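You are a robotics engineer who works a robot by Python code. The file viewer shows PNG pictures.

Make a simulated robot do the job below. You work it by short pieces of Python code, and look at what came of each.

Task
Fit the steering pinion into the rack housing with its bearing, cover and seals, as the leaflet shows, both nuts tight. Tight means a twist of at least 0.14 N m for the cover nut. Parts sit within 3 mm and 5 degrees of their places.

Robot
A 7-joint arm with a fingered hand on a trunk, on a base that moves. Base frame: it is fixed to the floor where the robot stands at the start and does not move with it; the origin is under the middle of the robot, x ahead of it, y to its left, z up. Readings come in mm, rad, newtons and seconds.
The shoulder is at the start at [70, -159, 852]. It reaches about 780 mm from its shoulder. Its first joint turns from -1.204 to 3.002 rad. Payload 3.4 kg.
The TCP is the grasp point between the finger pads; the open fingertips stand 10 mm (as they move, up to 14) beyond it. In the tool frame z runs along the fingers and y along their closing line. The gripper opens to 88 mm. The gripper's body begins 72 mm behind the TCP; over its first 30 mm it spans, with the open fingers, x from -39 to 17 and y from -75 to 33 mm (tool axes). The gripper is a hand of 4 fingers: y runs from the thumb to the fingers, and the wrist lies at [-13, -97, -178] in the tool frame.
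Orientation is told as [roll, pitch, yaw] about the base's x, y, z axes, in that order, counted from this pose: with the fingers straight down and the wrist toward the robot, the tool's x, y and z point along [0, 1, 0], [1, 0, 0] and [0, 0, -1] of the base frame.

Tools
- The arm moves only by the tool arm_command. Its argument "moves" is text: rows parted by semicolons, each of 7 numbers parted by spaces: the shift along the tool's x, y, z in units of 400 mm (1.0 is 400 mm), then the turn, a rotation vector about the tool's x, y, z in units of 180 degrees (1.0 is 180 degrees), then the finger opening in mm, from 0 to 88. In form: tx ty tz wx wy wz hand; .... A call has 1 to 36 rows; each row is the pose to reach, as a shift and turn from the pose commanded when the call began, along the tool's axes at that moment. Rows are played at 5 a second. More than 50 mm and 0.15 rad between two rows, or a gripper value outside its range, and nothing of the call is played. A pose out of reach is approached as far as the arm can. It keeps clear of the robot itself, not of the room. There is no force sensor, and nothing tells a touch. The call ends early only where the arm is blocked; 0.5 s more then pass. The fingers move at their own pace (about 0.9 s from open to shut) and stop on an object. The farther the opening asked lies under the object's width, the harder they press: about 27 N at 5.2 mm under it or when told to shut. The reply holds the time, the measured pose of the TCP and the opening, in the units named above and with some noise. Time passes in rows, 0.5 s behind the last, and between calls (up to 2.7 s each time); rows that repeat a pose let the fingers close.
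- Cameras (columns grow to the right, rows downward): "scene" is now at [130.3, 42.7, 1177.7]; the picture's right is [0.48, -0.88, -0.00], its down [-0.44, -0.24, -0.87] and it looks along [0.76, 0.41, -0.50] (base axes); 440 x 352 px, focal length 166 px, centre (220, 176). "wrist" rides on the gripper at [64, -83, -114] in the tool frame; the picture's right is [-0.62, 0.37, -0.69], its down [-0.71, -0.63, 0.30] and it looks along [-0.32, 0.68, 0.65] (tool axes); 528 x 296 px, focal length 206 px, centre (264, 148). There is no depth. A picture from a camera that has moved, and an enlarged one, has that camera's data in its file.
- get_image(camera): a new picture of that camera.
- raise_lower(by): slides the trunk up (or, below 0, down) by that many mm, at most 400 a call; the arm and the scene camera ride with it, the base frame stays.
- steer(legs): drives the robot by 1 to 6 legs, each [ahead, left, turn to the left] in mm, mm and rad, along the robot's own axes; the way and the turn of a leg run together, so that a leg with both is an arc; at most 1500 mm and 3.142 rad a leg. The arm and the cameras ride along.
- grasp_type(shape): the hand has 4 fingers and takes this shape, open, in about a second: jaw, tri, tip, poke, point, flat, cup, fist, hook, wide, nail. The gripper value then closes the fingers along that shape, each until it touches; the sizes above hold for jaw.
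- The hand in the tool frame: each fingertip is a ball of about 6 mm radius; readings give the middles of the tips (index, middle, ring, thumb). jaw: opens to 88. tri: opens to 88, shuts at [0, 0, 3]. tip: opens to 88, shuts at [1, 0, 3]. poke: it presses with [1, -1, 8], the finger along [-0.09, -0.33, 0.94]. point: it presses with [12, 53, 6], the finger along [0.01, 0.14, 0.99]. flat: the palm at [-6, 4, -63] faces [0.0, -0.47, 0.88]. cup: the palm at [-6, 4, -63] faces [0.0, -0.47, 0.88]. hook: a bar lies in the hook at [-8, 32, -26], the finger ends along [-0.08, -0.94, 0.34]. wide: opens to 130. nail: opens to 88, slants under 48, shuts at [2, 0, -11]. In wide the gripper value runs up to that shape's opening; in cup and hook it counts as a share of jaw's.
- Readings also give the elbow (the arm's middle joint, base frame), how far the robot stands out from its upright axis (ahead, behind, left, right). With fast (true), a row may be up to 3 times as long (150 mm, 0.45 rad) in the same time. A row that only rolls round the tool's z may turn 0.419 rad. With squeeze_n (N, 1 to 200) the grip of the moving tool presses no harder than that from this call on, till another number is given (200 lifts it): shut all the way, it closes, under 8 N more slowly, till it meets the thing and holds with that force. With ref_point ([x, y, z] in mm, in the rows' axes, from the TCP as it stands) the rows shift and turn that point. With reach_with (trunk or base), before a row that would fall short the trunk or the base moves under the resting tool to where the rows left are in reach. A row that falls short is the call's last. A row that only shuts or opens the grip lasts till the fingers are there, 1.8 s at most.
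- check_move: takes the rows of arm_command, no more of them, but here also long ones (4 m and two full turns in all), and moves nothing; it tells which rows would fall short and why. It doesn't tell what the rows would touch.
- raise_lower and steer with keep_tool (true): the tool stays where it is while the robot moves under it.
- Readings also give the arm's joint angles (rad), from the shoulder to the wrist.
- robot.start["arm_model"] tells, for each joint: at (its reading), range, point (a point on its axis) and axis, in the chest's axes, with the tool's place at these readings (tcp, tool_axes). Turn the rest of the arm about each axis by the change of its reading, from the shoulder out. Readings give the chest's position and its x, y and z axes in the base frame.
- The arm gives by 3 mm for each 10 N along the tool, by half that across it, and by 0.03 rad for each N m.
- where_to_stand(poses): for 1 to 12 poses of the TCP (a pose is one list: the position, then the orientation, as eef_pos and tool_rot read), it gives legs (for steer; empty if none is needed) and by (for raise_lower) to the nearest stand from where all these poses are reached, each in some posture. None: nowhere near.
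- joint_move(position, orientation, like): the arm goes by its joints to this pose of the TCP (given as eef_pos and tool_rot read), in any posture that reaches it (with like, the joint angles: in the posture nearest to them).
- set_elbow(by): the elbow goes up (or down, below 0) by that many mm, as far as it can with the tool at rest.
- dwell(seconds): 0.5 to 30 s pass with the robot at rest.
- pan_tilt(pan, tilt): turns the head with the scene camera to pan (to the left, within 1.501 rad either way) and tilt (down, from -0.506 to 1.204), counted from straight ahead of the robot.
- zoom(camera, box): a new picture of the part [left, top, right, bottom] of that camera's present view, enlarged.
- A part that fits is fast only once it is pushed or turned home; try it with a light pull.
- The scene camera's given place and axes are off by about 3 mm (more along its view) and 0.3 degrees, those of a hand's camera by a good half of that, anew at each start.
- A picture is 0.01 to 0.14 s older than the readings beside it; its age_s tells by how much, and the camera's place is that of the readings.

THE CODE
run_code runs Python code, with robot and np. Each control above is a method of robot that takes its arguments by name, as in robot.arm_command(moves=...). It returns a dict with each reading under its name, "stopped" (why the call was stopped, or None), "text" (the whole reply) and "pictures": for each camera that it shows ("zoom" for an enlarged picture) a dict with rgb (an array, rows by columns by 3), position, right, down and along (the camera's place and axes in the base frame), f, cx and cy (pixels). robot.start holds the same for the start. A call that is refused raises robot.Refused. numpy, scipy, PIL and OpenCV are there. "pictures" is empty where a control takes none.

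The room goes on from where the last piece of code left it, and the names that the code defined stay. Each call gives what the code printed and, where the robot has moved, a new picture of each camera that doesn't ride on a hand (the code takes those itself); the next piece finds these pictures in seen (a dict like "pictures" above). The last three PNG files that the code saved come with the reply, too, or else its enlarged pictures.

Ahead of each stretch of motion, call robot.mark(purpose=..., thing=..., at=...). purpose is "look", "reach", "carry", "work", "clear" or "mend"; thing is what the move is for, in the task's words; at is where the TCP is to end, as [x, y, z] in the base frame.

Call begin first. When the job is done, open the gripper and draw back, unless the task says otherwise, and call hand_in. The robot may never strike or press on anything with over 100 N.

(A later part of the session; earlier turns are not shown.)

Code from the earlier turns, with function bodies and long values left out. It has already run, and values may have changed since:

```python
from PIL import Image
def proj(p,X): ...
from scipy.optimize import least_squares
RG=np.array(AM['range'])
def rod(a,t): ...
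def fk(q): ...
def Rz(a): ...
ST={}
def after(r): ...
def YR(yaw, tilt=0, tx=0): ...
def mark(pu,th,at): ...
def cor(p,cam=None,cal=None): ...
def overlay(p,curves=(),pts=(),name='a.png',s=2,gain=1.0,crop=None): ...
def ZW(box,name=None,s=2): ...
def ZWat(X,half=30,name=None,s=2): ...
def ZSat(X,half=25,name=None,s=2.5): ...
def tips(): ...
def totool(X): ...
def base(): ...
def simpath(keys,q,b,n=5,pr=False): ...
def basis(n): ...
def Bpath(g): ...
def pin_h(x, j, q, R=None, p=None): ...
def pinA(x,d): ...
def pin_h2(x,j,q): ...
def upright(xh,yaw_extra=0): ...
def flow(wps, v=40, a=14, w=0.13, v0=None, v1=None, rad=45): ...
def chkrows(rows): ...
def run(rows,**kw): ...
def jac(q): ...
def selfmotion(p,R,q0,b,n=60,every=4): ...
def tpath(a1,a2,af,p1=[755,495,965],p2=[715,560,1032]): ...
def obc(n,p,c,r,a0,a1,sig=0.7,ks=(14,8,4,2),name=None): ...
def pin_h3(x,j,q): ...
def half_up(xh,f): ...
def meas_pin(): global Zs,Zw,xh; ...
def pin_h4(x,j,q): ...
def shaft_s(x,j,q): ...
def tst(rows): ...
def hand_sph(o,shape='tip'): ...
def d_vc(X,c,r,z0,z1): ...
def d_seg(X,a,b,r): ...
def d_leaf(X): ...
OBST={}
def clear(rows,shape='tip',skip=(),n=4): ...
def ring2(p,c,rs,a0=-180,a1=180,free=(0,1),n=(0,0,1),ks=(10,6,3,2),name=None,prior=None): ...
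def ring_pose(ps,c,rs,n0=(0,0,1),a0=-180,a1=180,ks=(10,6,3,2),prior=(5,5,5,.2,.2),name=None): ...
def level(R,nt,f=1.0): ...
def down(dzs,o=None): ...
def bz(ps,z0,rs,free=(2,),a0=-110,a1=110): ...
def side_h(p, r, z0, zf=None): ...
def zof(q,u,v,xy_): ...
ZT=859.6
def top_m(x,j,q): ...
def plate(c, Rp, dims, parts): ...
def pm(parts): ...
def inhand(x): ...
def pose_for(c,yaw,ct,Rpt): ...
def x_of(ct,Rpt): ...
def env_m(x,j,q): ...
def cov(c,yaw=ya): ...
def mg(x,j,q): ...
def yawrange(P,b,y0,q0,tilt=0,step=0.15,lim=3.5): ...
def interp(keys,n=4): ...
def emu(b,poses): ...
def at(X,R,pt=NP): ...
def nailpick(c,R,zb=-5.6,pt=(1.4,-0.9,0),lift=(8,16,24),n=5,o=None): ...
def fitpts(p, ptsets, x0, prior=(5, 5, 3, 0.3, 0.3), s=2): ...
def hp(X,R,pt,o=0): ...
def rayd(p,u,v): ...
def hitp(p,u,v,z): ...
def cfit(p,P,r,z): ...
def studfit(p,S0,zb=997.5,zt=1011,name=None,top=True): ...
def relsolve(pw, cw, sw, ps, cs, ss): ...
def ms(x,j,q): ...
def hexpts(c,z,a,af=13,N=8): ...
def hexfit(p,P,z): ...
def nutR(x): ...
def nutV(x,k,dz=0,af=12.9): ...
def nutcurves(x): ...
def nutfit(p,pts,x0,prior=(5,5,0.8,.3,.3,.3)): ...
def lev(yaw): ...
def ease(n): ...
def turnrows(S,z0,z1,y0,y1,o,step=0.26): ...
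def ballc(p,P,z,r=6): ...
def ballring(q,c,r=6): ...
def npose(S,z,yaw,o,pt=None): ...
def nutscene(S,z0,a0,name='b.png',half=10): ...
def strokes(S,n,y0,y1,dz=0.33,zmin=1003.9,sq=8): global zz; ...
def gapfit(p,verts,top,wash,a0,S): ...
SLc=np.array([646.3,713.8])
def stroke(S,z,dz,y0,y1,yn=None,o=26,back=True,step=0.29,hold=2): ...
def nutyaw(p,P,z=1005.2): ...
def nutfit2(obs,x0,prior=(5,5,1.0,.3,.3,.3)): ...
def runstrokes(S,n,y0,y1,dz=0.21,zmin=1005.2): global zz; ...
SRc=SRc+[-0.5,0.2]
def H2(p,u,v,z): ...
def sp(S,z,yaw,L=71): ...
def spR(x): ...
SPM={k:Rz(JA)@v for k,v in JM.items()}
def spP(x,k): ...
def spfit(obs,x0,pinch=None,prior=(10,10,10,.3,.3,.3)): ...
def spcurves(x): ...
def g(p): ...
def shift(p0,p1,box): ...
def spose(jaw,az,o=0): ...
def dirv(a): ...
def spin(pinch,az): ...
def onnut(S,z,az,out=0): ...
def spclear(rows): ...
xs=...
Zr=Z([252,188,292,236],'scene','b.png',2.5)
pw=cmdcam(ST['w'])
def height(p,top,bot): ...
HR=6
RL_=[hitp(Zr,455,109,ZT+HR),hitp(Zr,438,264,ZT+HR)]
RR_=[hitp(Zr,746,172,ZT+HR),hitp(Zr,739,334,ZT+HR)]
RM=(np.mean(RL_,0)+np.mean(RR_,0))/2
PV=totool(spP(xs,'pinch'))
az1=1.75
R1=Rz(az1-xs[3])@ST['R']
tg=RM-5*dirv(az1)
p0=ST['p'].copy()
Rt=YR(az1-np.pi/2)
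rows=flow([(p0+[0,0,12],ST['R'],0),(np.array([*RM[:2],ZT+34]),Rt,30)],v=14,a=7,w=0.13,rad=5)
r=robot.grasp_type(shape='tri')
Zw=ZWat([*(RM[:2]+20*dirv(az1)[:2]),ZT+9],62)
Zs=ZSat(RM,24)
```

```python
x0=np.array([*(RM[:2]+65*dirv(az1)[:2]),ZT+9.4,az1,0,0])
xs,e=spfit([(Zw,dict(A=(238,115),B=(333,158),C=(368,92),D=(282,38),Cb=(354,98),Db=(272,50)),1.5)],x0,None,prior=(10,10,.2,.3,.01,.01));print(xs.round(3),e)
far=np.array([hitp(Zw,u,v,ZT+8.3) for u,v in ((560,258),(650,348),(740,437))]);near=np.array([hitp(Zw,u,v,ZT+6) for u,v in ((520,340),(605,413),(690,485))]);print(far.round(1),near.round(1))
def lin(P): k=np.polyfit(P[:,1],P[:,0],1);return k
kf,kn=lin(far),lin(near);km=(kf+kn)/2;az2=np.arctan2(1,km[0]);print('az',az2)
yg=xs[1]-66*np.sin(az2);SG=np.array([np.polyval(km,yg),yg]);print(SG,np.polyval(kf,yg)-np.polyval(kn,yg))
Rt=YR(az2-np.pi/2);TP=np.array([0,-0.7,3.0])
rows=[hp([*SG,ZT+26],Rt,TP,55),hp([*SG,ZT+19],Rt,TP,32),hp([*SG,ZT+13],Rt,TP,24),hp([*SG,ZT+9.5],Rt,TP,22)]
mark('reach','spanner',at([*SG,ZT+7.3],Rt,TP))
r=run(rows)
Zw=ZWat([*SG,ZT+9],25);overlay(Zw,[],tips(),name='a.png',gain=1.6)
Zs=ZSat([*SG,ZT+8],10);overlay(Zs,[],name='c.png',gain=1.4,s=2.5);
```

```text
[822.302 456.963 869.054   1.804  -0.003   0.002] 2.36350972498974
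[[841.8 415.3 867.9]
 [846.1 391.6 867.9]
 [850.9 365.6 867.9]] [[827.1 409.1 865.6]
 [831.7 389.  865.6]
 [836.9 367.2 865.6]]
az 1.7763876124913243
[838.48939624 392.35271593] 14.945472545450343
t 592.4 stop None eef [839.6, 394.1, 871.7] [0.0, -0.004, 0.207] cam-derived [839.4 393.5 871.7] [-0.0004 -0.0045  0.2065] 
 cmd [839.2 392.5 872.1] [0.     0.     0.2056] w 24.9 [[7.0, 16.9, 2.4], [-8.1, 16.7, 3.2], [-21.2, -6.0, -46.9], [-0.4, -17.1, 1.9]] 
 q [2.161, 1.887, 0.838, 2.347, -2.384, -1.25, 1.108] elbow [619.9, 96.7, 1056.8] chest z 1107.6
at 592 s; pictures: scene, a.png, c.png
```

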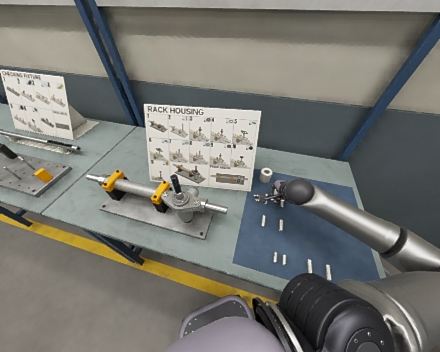

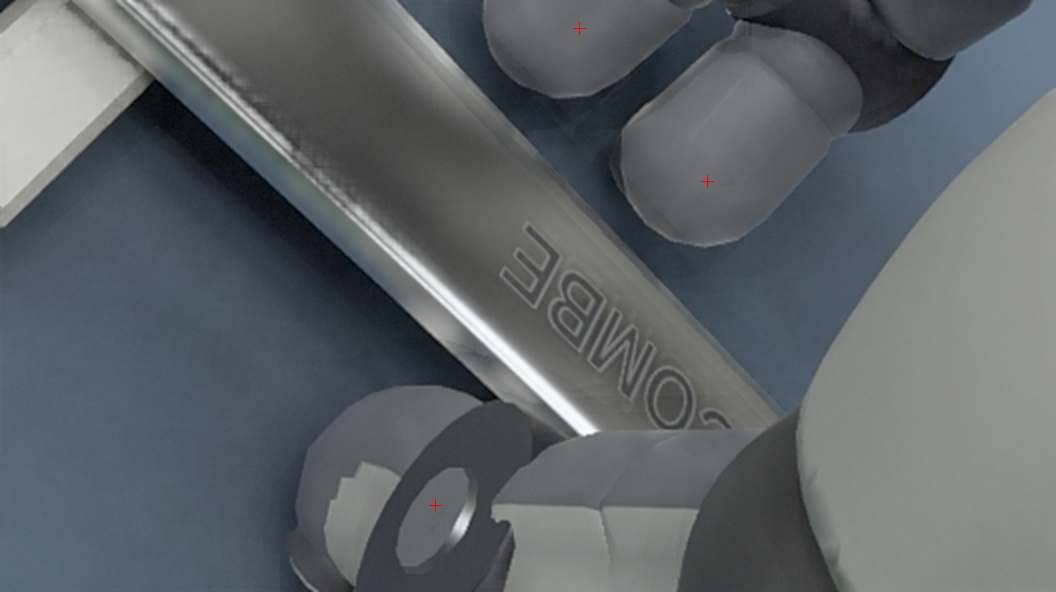

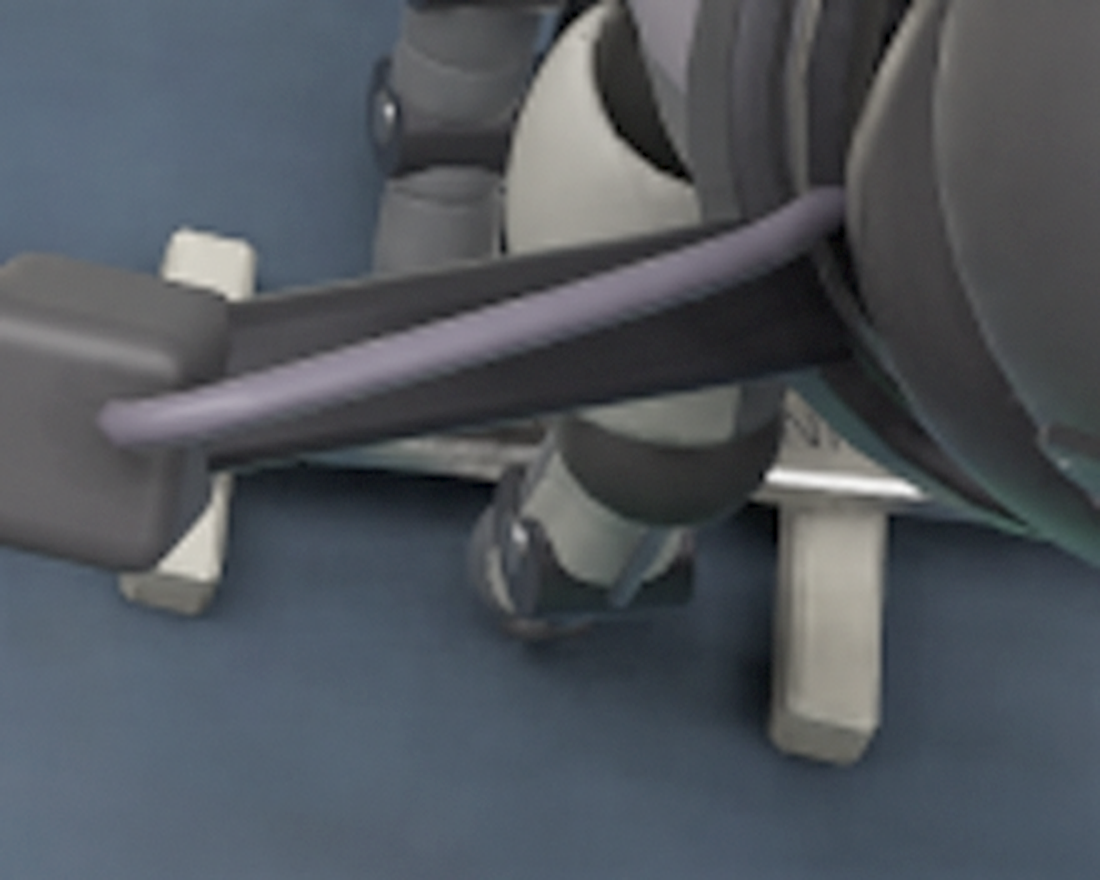

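```python
p1=ST['p']-[0,0,2.2]
rows=[(p1,Rt,22),(p1,Rt,22)]+[(p1,Rt,0)]*4+[(p1+[0,0,d],Rt,0) for d in (3,9,17,25)]
r=run(rows,squeeze_n=15)
Zh=ZWat(ST['p']+ST['R']@[0,0,2],18);overlay(Zh,[],tips(),name='a.png',gain=1.6)
Zw=ZWat(ST['p']+ST['R']@[42,0,3],58);overlay(Zw,[],tips(),name='b.png',gain=1.4)
Zs=ZSat(ST['p'],24);overlay(Zs,[],name='c.png',gain=1.4,s=2.5);
```

```text
t 595.8 stop None eef [838.6, 394.2, 895.3] [0.002, -0.004, 0.207] cam-derived [838.7 394.2 895.2] [ 0.0006 -0.0045  0.2058] 
 cmd [839.2 392.5 894.9] [0.     0.     0.2056] w 3.0 [[6.4, 3.9, 1.9], [-7.0, 3.9, 0.6], [-21.8, -4.8, -54.0], [0.6, 1.4, -1.0]] 
 q [2.187, 1.894, 0.908, 2.368, -2.314, -1.316, 1.07] elbow [620.9, 97.1, 1057.4] chest z 1107.6
at 596 s; pictures: scene, a.png, b.png, c.png
```

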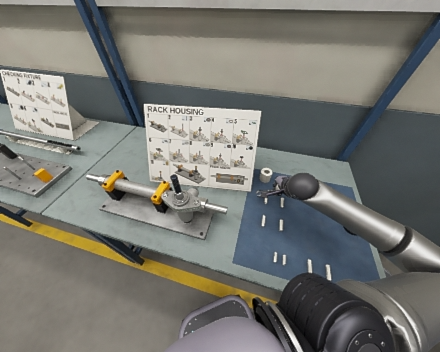

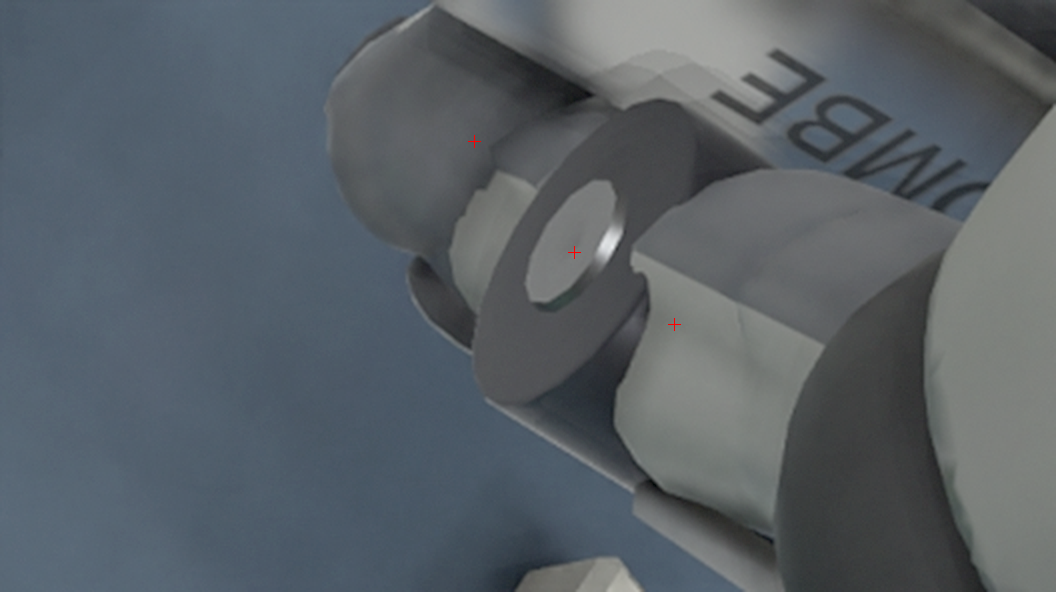

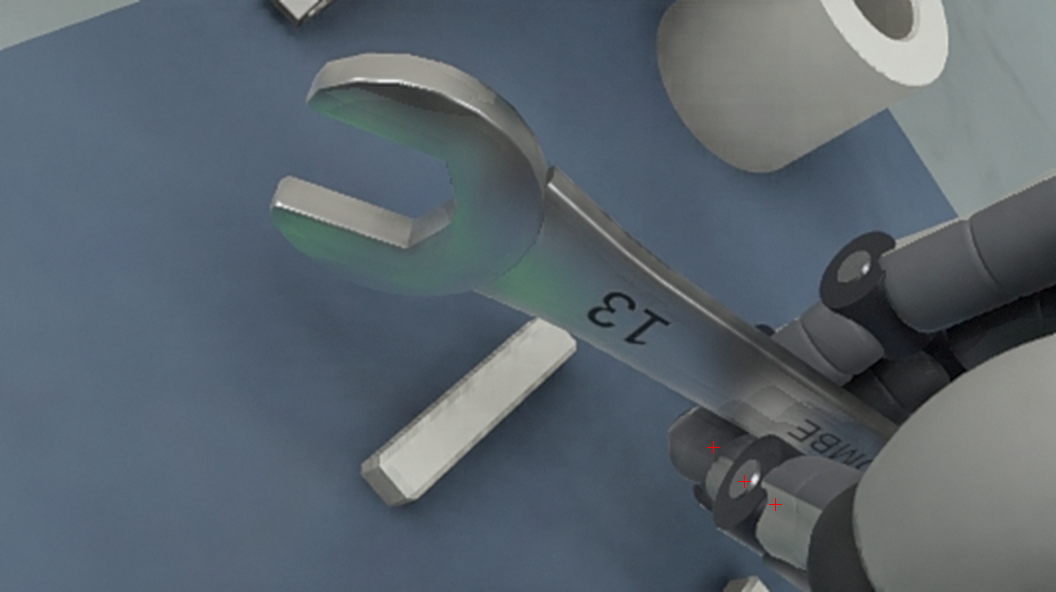

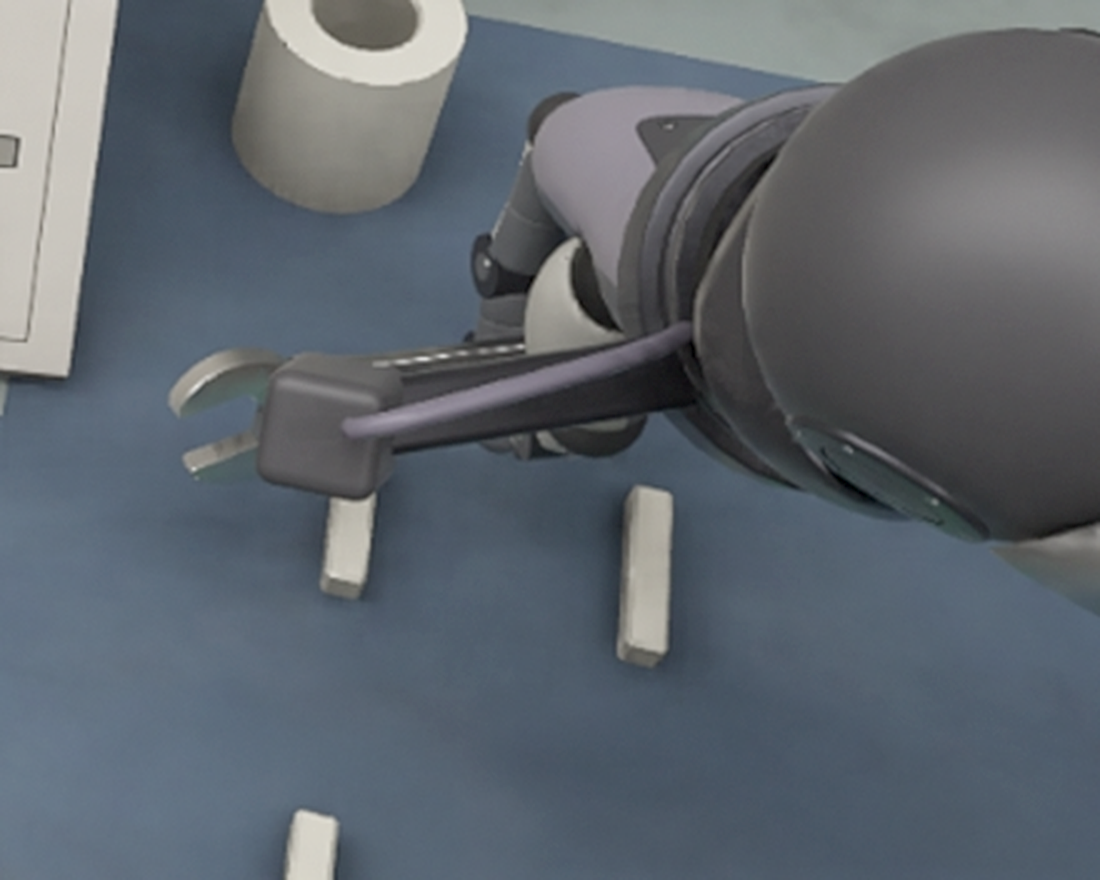

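```python
x0=np.array([*(ST['p']+ST['R']@[66,5,-10]),az2,-1.1,0])
SPM['E']=np.array([-66.5,0,-0.6])
pts=dict(A=(274,208),B=(408,247),C=(449,162),D=(310,102),Ab=(290,177),Bb=(412,220))
def spfit2(p,pts,edges,x0,prior=(10,10,10,.3,.6,.3)):
    q=cor(p)
    def f(x):
        out=[(x-x0)/np.array(prior)]+[(proj(q,spP(x,k))*2-np.array(uv_))/1.5 for k,uv_ in pts.items()]
        for P,uv_ in edges: out.append((proj(q,x[:3]+spR(x)@np.array(P))*2-np.array(uv_))/2.5)
        return np.concatenate(out)
    r=least_squares(f,x0);return r.x,np.abs(r.fun).max()
# letter places, from the picture taken on the rests
xr=xs.copy()
def onsp(p,x,uv_,dz=-0.6):
    o,d=rayd(p,*uv_);n=spR(x)[:,2];X=o+d*((x[:3]+n*dz-o)@n)/(d@n);return spR(x).T@(X-x[:3])
print(list(globals().keys()).count('Zw'))
overlay(Zw,[],name='b.png',gain=1.4,s=3,crop=(700,300,1500,800))
xs2,e=spfit2(Zw,pts,[],x0);print(xs2.round(3),e,totool(xs2[:3]),totool(spP(xs2,'pinch')),ST['R'].T@spR(xs2)[:,2])
overlay(Zw,spcurves(xs2),tips(),name='a.png',gain=1.4);overlay(Zs,spcurves(xs2),name='c.png',gain=1.4,s=2.5);
```

```text
1
[808.907 451.751 911.71    2.097  -1.268  -0.017] 2.2335165563119213 [ 64.18656431 -17.5338973  -16.80966787] [ -2.23948276   5.1399436  -15.43955496] [-0.30577163 -0.90425073 -0.2980509 ]
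at 596 s; pictures: b.png, a.png, c.png
```

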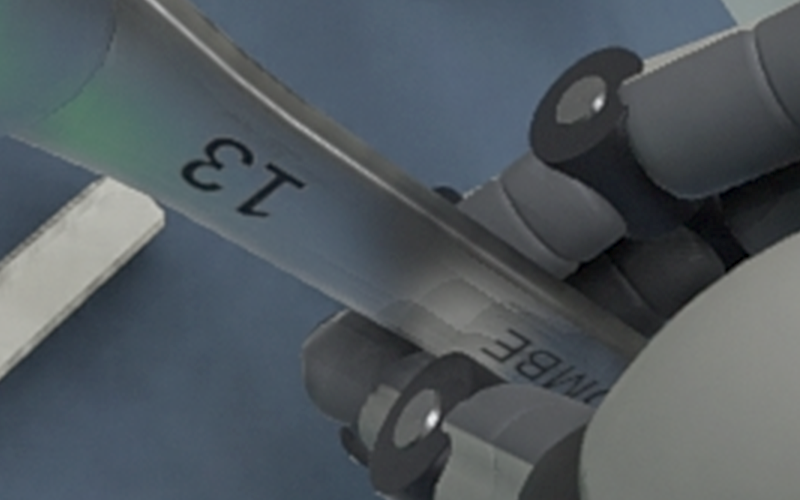

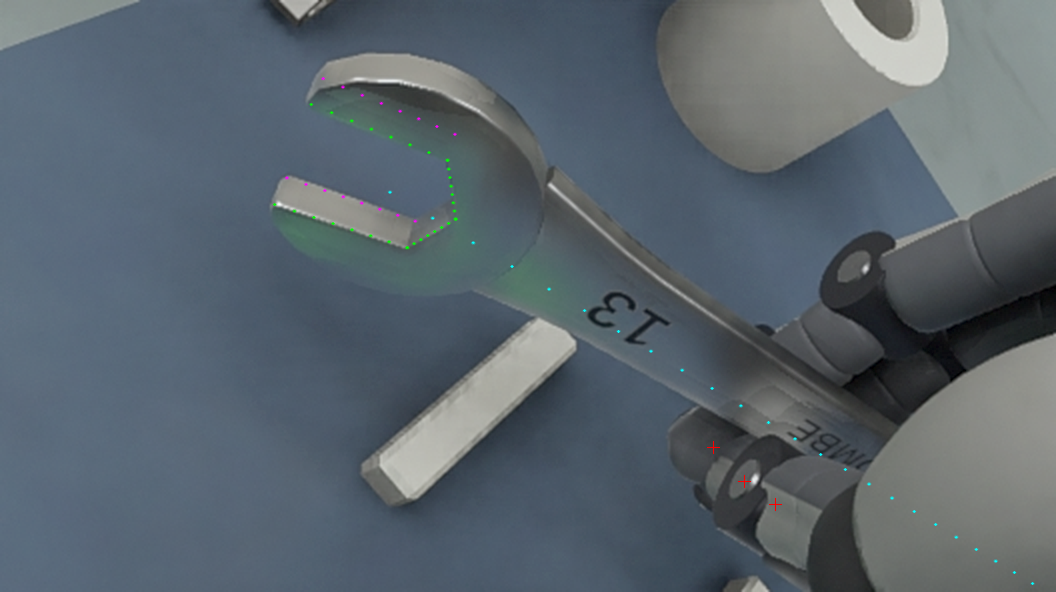

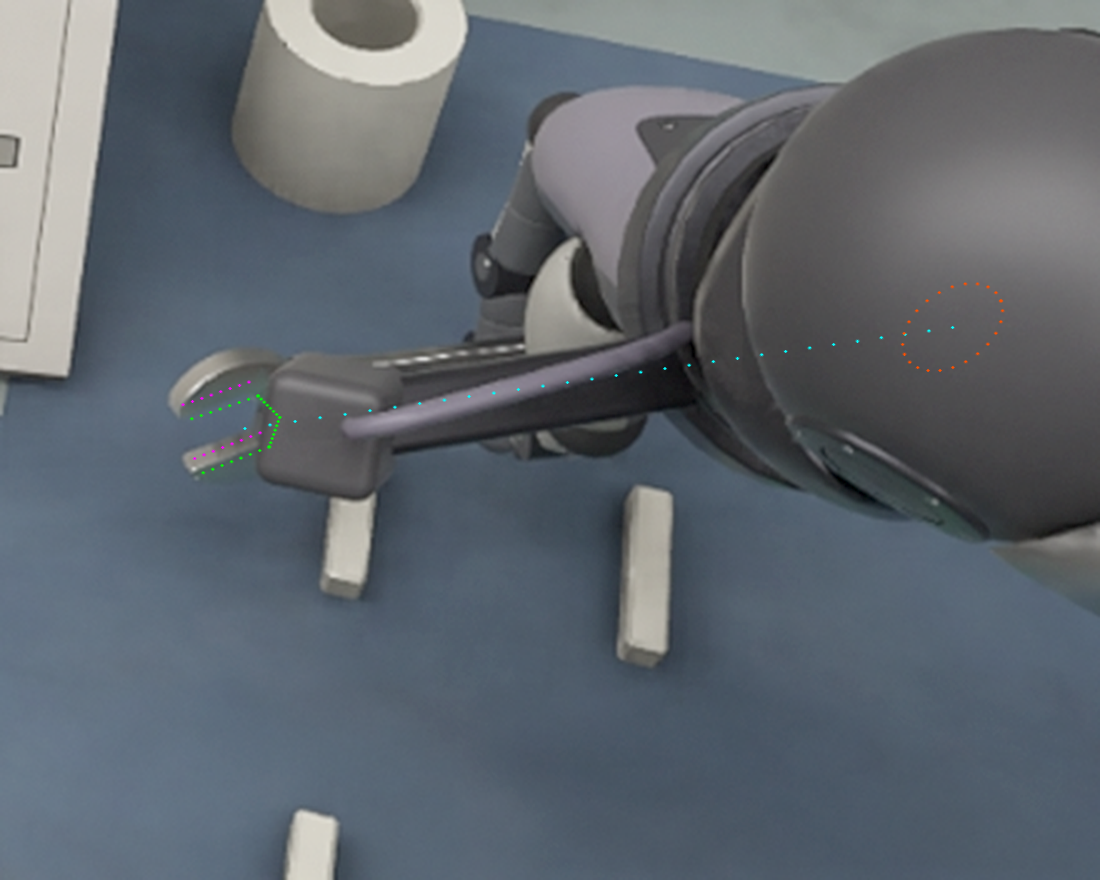

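```python
import inspect
pw=robot.get_image(camera='wrist')['pictures']['wrist']
ps=robot.get_image(camera='scene')['pictures']['scene']
Image.fromarray(pw['rgb']).resize((1056,592),Image.LANCZOS).save('a.png')
Image.fromarray(ps['rgb']).resize((880,704),Image.LANCZOS).save('b.png')
ZSat(ST['p'],30,'c.png')
print(ST['r']['text'])
```

```text
t: 595.8
eef_pos: [838.6, 394.2, 895.3]
tool_rot: [0.002, -0.004, 0.207]
gripper_width: 3.0
shape: tri
fingertips: [[6.4, 3.9, 1.9], [-7.0, 3.9, 0.6], [-21.8, -4.8, -54.0], [0.6, 1.4, -1.0]]
joint angles: [2.187, 1.894, 0.908, 2.368, -2.314, -1.316, 1.07]
elbow: [620.9, 97.1, 1057.4]
joints allow a turn about the tool's z of: [1.92, -3.84]
trunk travel left (down, up): [-729.0, 111.0]
robot x, y, heading: [322.7, 413.0, 0.692]
stands out: [419.0, 247.0, 263.0, 503.0]
chest position: [325.5, 410.7, 1107.6]
chest axes: [[0.768, 0.6404, 0.0001], [-0.6404, 0.768, 0.0018], [0.0011, -0.0014, 1.0]]
head pan, tilt: [-0.351, 0.85]
at 596 s; pictures: a.png, b.png, c.png
```

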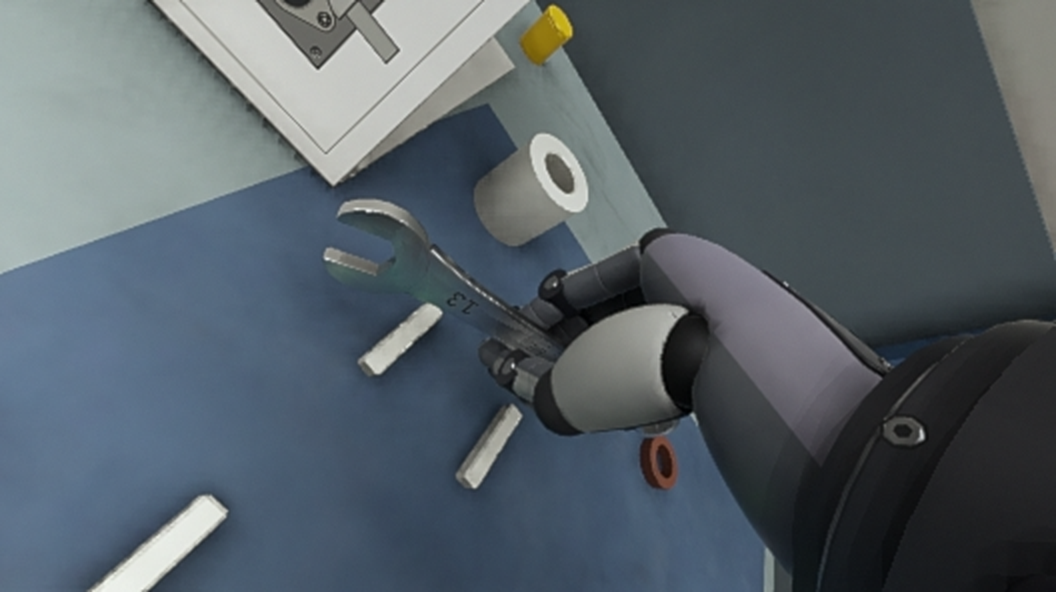

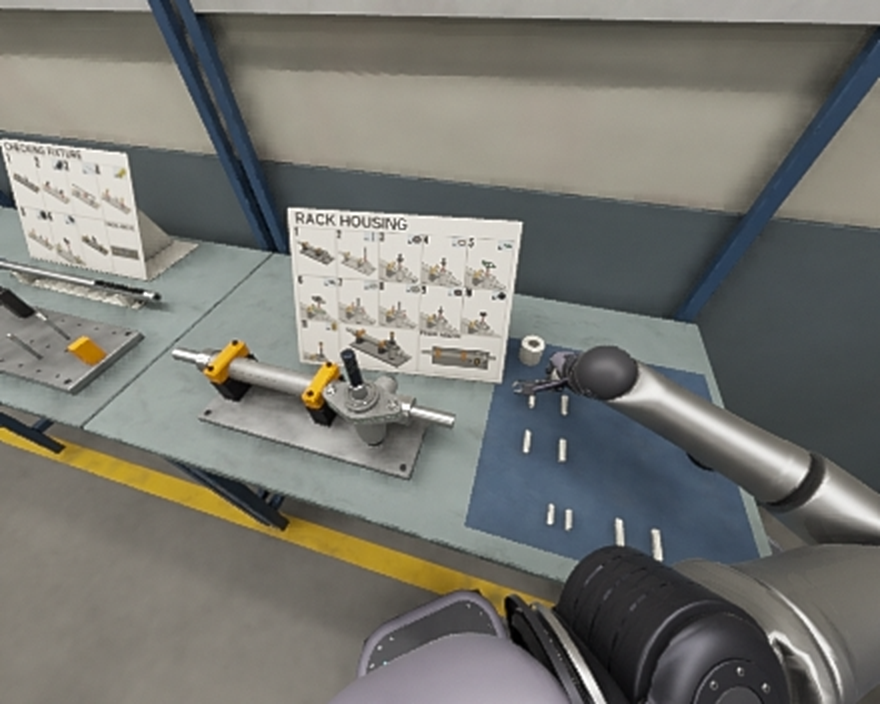

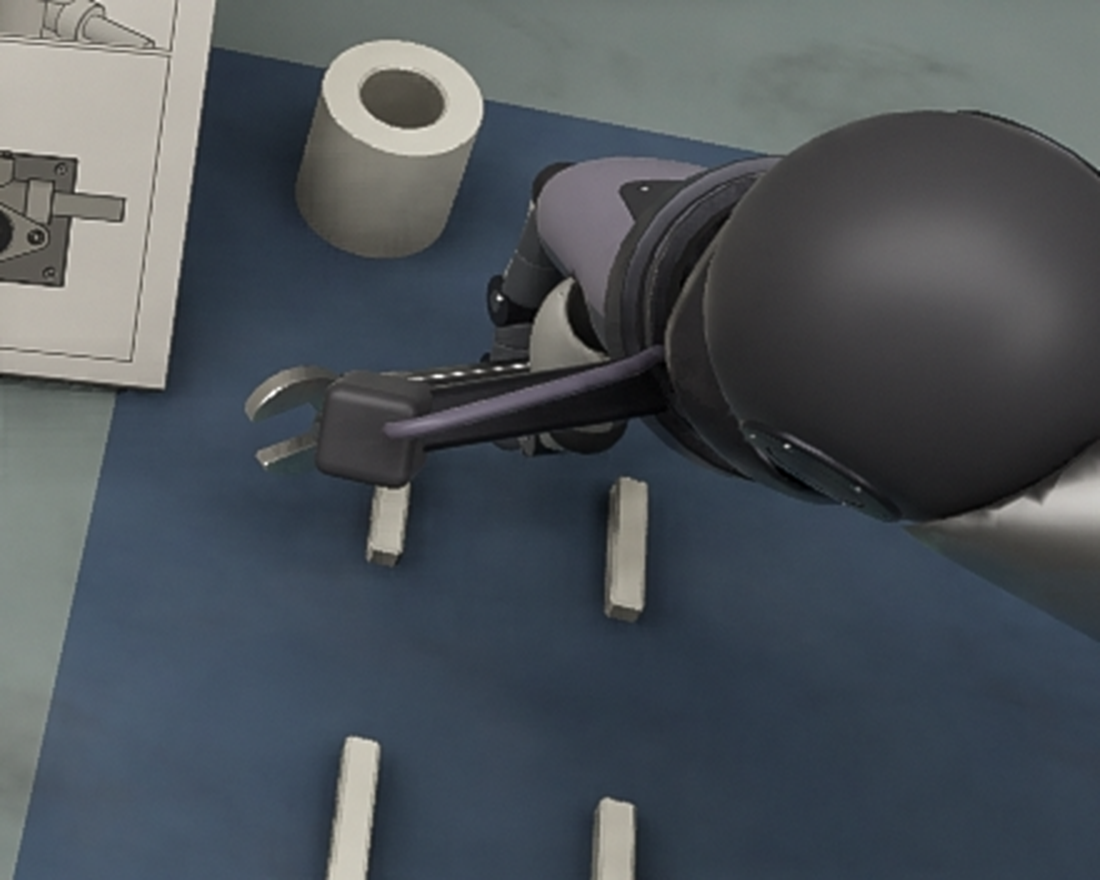

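```python
p=ZW([220,125,330,205],'a.png',2)
p2=ZW([150,85,330,205],'b.png',2)
print(p['rgb'].shape)
Rm=spR(xs2)
print(totool(xs2[:3]), totool(spP(xs2,'ring')), ST['R'].T@Rm)
```

```text
(296, 528, 3)
[ 64.18656431 -17.5338973  -16.80966787] [-78.28171901  28.09185443 -14.77766717] [[ 0.94885342 -0.0786187  -0.30577163]
 [-0.31526055 -0.28799551 -0.90425073]
 [-0.01696983  0.95439912 -0.2980509 ]]
at 596 s; pictures: a.png, b.png
```

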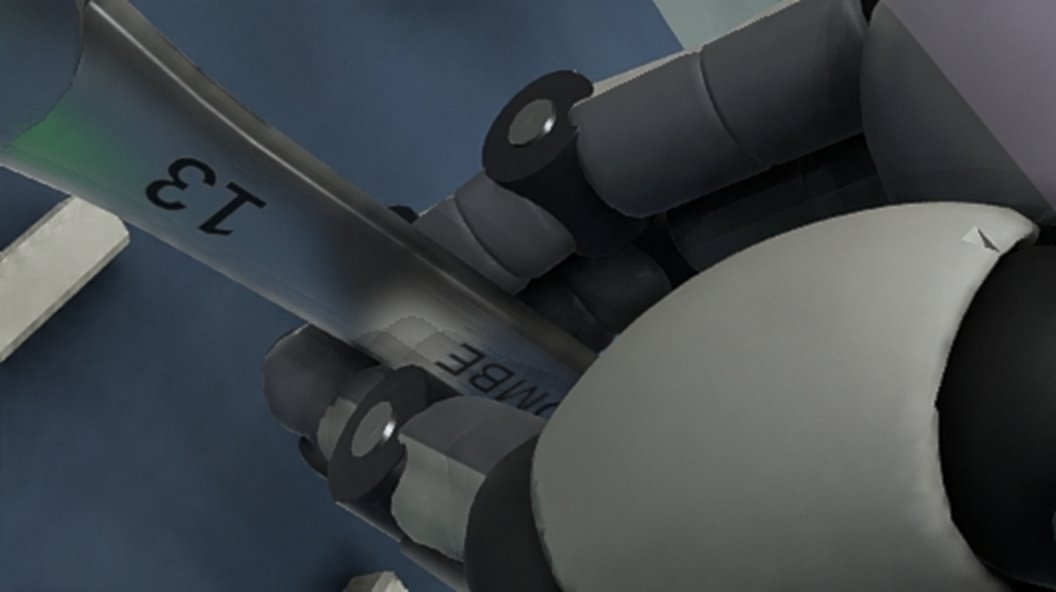

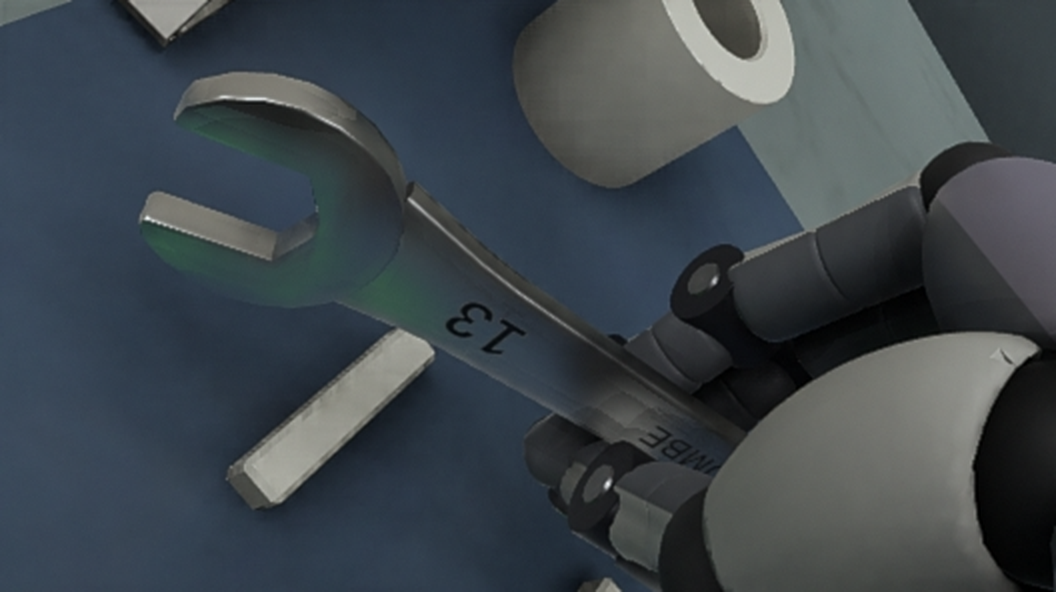

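```python
ps=ZSat(ST['p']+[-15,30,10],22)
overlay(ps,spcurves(xs2),tips(),name='a.png',s=2.5,gain=1.3)
pw=ZW([150,85,370,235])
overlay(pw,spcurves(xs2),tips(),name='b.png',s=2,gain=1.5)
pz=ZW([295,190,365,230],'c.png',2)
```

```text
at 596 s; pictures: a.png, b.png, c.png
```

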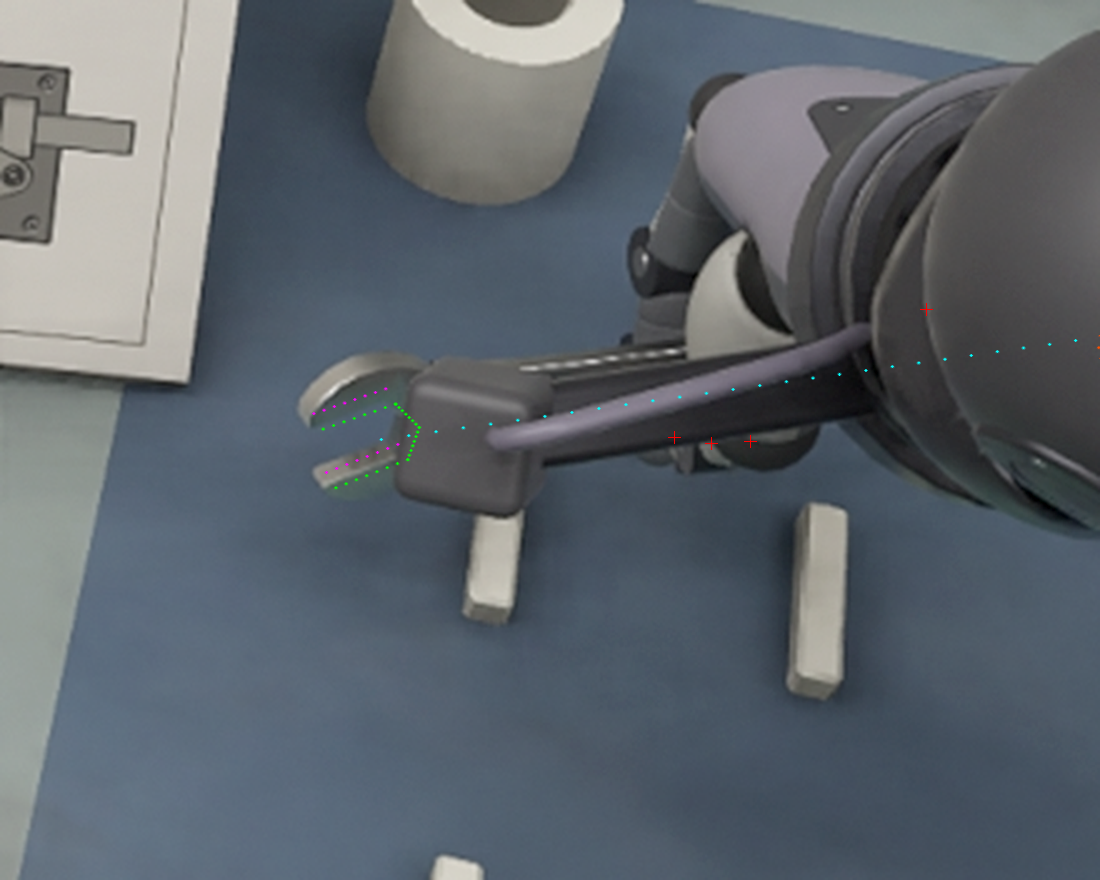

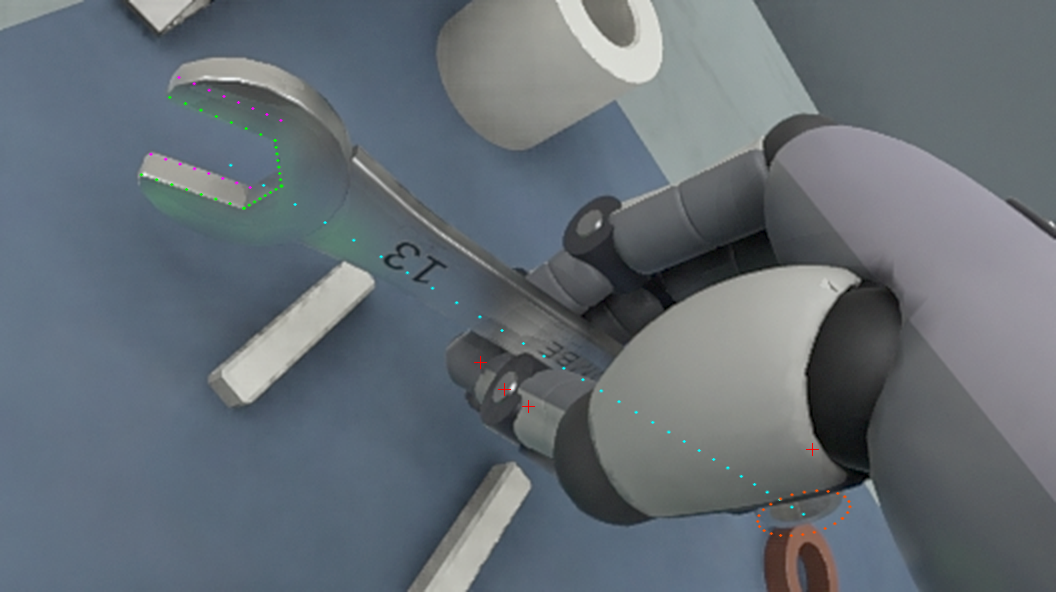

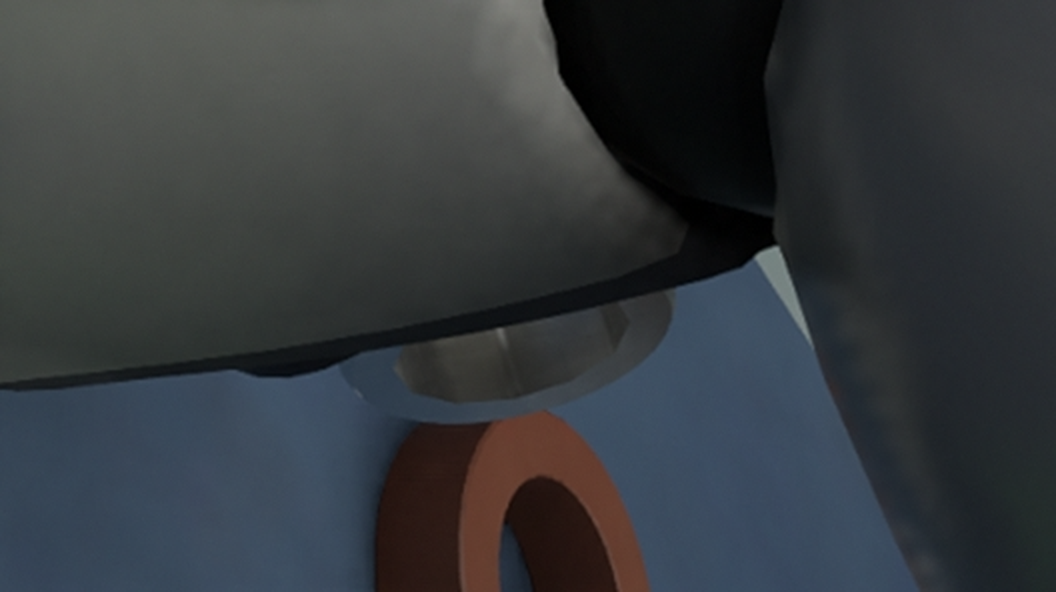

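```python
sct=totool(xs2[:3]); sRt=ST['R'].T@spR(xs2)
print(RG.round(2))
q0=np.array(ST['r']['joint angles']);b0=base();print(b0)
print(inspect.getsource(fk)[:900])
def keys_nut(S,az0,az1,z=1005.2):
    return [onnut(S,z,az0,15)[:2]]+[onnut(S,z,a)[:2] for a in np.linspace(az0,az1,3)]
def mid(az,f,P):
    # part-rolled pose: spanner axis level at az, rolled f of the way
    Rp=Rz(az)@rod(np.array([1.,0,0]),xs2[4]*(1-f));R=Rp@sRt.T
    return (np.array(P,float),R)
for b in [b0,(b0[0],b0[1]-110,b0[2],b0[3]),(b0[0]-90,b0[1]-80,b0[2],b0[3])]:
  for azr in (0.44,1.488):
    pre=[(ST['p'],ST['R']),mid(1.5,0.1,[800,400,980]),mid(max(azr,0.9),0.5,[720,480,1020]),onnut(SRc,1030,azr,25)[:2]]
    s=simpath(pre,q0,b);s2=simpath([pre[-1]]+keys_nut(SRc,azr,azr-0.9),s[3],b)
    s3=simpath([onnut(SRc,1005,azr-0.9)[:2],onnut(SRc,1005,azr-0.9,30)[:2]]+keys_nut(SLc,-0.016,-0.8),s2[3],b)
    print(np.round(b,2),azr,'\n  ',s,'\n  ',s2,'\n  ',s3)
```

```text
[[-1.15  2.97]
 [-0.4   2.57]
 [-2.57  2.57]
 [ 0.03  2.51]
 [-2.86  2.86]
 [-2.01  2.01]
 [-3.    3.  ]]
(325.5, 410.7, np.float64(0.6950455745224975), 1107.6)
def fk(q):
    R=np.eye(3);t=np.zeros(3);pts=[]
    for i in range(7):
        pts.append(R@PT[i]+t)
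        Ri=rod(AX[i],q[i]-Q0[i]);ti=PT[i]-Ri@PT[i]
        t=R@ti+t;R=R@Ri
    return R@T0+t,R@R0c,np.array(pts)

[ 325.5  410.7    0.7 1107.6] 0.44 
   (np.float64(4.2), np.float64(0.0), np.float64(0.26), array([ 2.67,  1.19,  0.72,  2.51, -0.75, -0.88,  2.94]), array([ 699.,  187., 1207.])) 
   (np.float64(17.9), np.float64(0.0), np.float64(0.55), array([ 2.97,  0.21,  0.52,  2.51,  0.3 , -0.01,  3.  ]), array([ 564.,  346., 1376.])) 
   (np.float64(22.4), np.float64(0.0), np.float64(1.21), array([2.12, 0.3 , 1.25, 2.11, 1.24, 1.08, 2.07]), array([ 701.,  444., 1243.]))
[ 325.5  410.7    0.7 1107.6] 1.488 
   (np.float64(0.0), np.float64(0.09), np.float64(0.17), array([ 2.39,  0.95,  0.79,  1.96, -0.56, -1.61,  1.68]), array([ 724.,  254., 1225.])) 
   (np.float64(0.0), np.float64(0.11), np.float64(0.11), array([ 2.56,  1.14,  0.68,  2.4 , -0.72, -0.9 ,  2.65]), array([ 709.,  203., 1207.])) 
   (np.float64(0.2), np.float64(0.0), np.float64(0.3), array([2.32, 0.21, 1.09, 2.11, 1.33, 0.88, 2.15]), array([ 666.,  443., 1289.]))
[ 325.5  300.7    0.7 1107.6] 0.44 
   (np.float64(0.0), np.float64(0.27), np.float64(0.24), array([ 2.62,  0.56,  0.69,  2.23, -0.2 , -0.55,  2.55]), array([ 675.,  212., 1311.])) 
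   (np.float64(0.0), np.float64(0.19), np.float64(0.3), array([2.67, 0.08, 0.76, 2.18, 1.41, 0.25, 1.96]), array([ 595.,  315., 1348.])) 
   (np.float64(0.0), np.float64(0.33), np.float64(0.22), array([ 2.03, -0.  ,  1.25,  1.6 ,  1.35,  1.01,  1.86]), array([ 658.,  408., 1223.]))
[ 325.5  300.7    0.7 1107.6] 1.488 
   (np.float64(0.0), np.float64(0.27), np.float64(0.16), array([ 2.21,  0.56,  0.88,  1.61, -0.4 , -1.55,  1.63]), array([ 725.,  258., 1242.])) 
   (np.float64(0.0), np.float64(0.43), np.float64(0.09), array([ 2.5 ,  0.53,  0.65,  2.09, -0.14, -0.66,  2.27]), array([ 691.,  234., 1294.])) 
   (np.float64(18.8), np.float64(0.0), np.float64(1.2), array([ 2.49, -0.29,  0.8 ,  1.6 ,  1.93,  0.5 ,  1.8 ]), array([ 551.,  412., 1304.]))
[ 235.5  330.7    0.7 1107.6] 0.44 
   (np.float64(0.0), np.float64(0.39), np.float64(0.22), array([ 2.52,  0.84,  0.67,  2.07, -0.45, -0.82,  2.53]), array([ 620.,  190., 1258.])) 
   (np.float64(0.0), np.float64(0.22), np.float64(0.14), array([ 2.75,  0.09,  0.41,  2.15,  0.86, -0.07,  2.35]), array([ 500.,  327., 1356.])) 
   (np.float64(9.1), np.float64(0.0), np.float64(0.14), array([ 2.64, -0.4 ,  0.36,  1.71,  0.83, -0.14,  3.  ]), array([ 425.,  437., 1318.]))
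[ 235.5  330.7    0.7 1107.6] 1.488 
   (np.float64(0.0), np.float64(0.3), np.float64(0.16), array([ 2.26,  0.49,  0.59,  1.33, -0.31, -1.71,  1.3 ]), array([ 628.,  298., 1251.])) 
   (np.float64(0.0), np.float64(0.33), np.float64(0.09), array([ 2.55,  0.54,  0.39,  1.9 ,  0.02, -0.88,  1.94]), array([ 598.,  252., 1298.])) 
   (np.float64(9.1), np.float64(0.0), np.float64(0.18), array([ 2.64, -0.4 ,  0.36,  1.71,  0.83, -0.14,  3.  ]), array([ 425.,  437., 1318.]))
at 596 s; pictures: none, as the robot has not moved
```

```python
for i in range(4):
    r=robot.get_image(camera='wrist');print(r.get('gripper_width'),r.get('fingertips'),r.get('t'))
print([k for k in r.keys()])
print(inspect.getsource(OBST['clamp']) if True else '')
# older readings kept in the session
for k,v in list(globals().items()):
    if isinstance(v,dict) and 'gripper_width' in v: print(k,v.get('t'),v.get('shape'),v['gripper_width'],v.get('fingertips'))
```

```text
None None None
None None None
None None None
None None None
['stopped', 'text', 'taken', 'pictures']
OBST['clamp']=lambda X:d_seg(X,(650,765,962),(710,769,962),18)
at 596 s; pictures: none, as the robot has not moved
```

```python
p=ZSat([650,690,990],30,'a.png',2.5)
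p2=ZSat([654,621,1003],6,'b.png',2)
p3=ZSat([647.5,717,1003],6,'c.png',2)
```

```text
at 596 s; pictures: a.png, b.png, c.png
```

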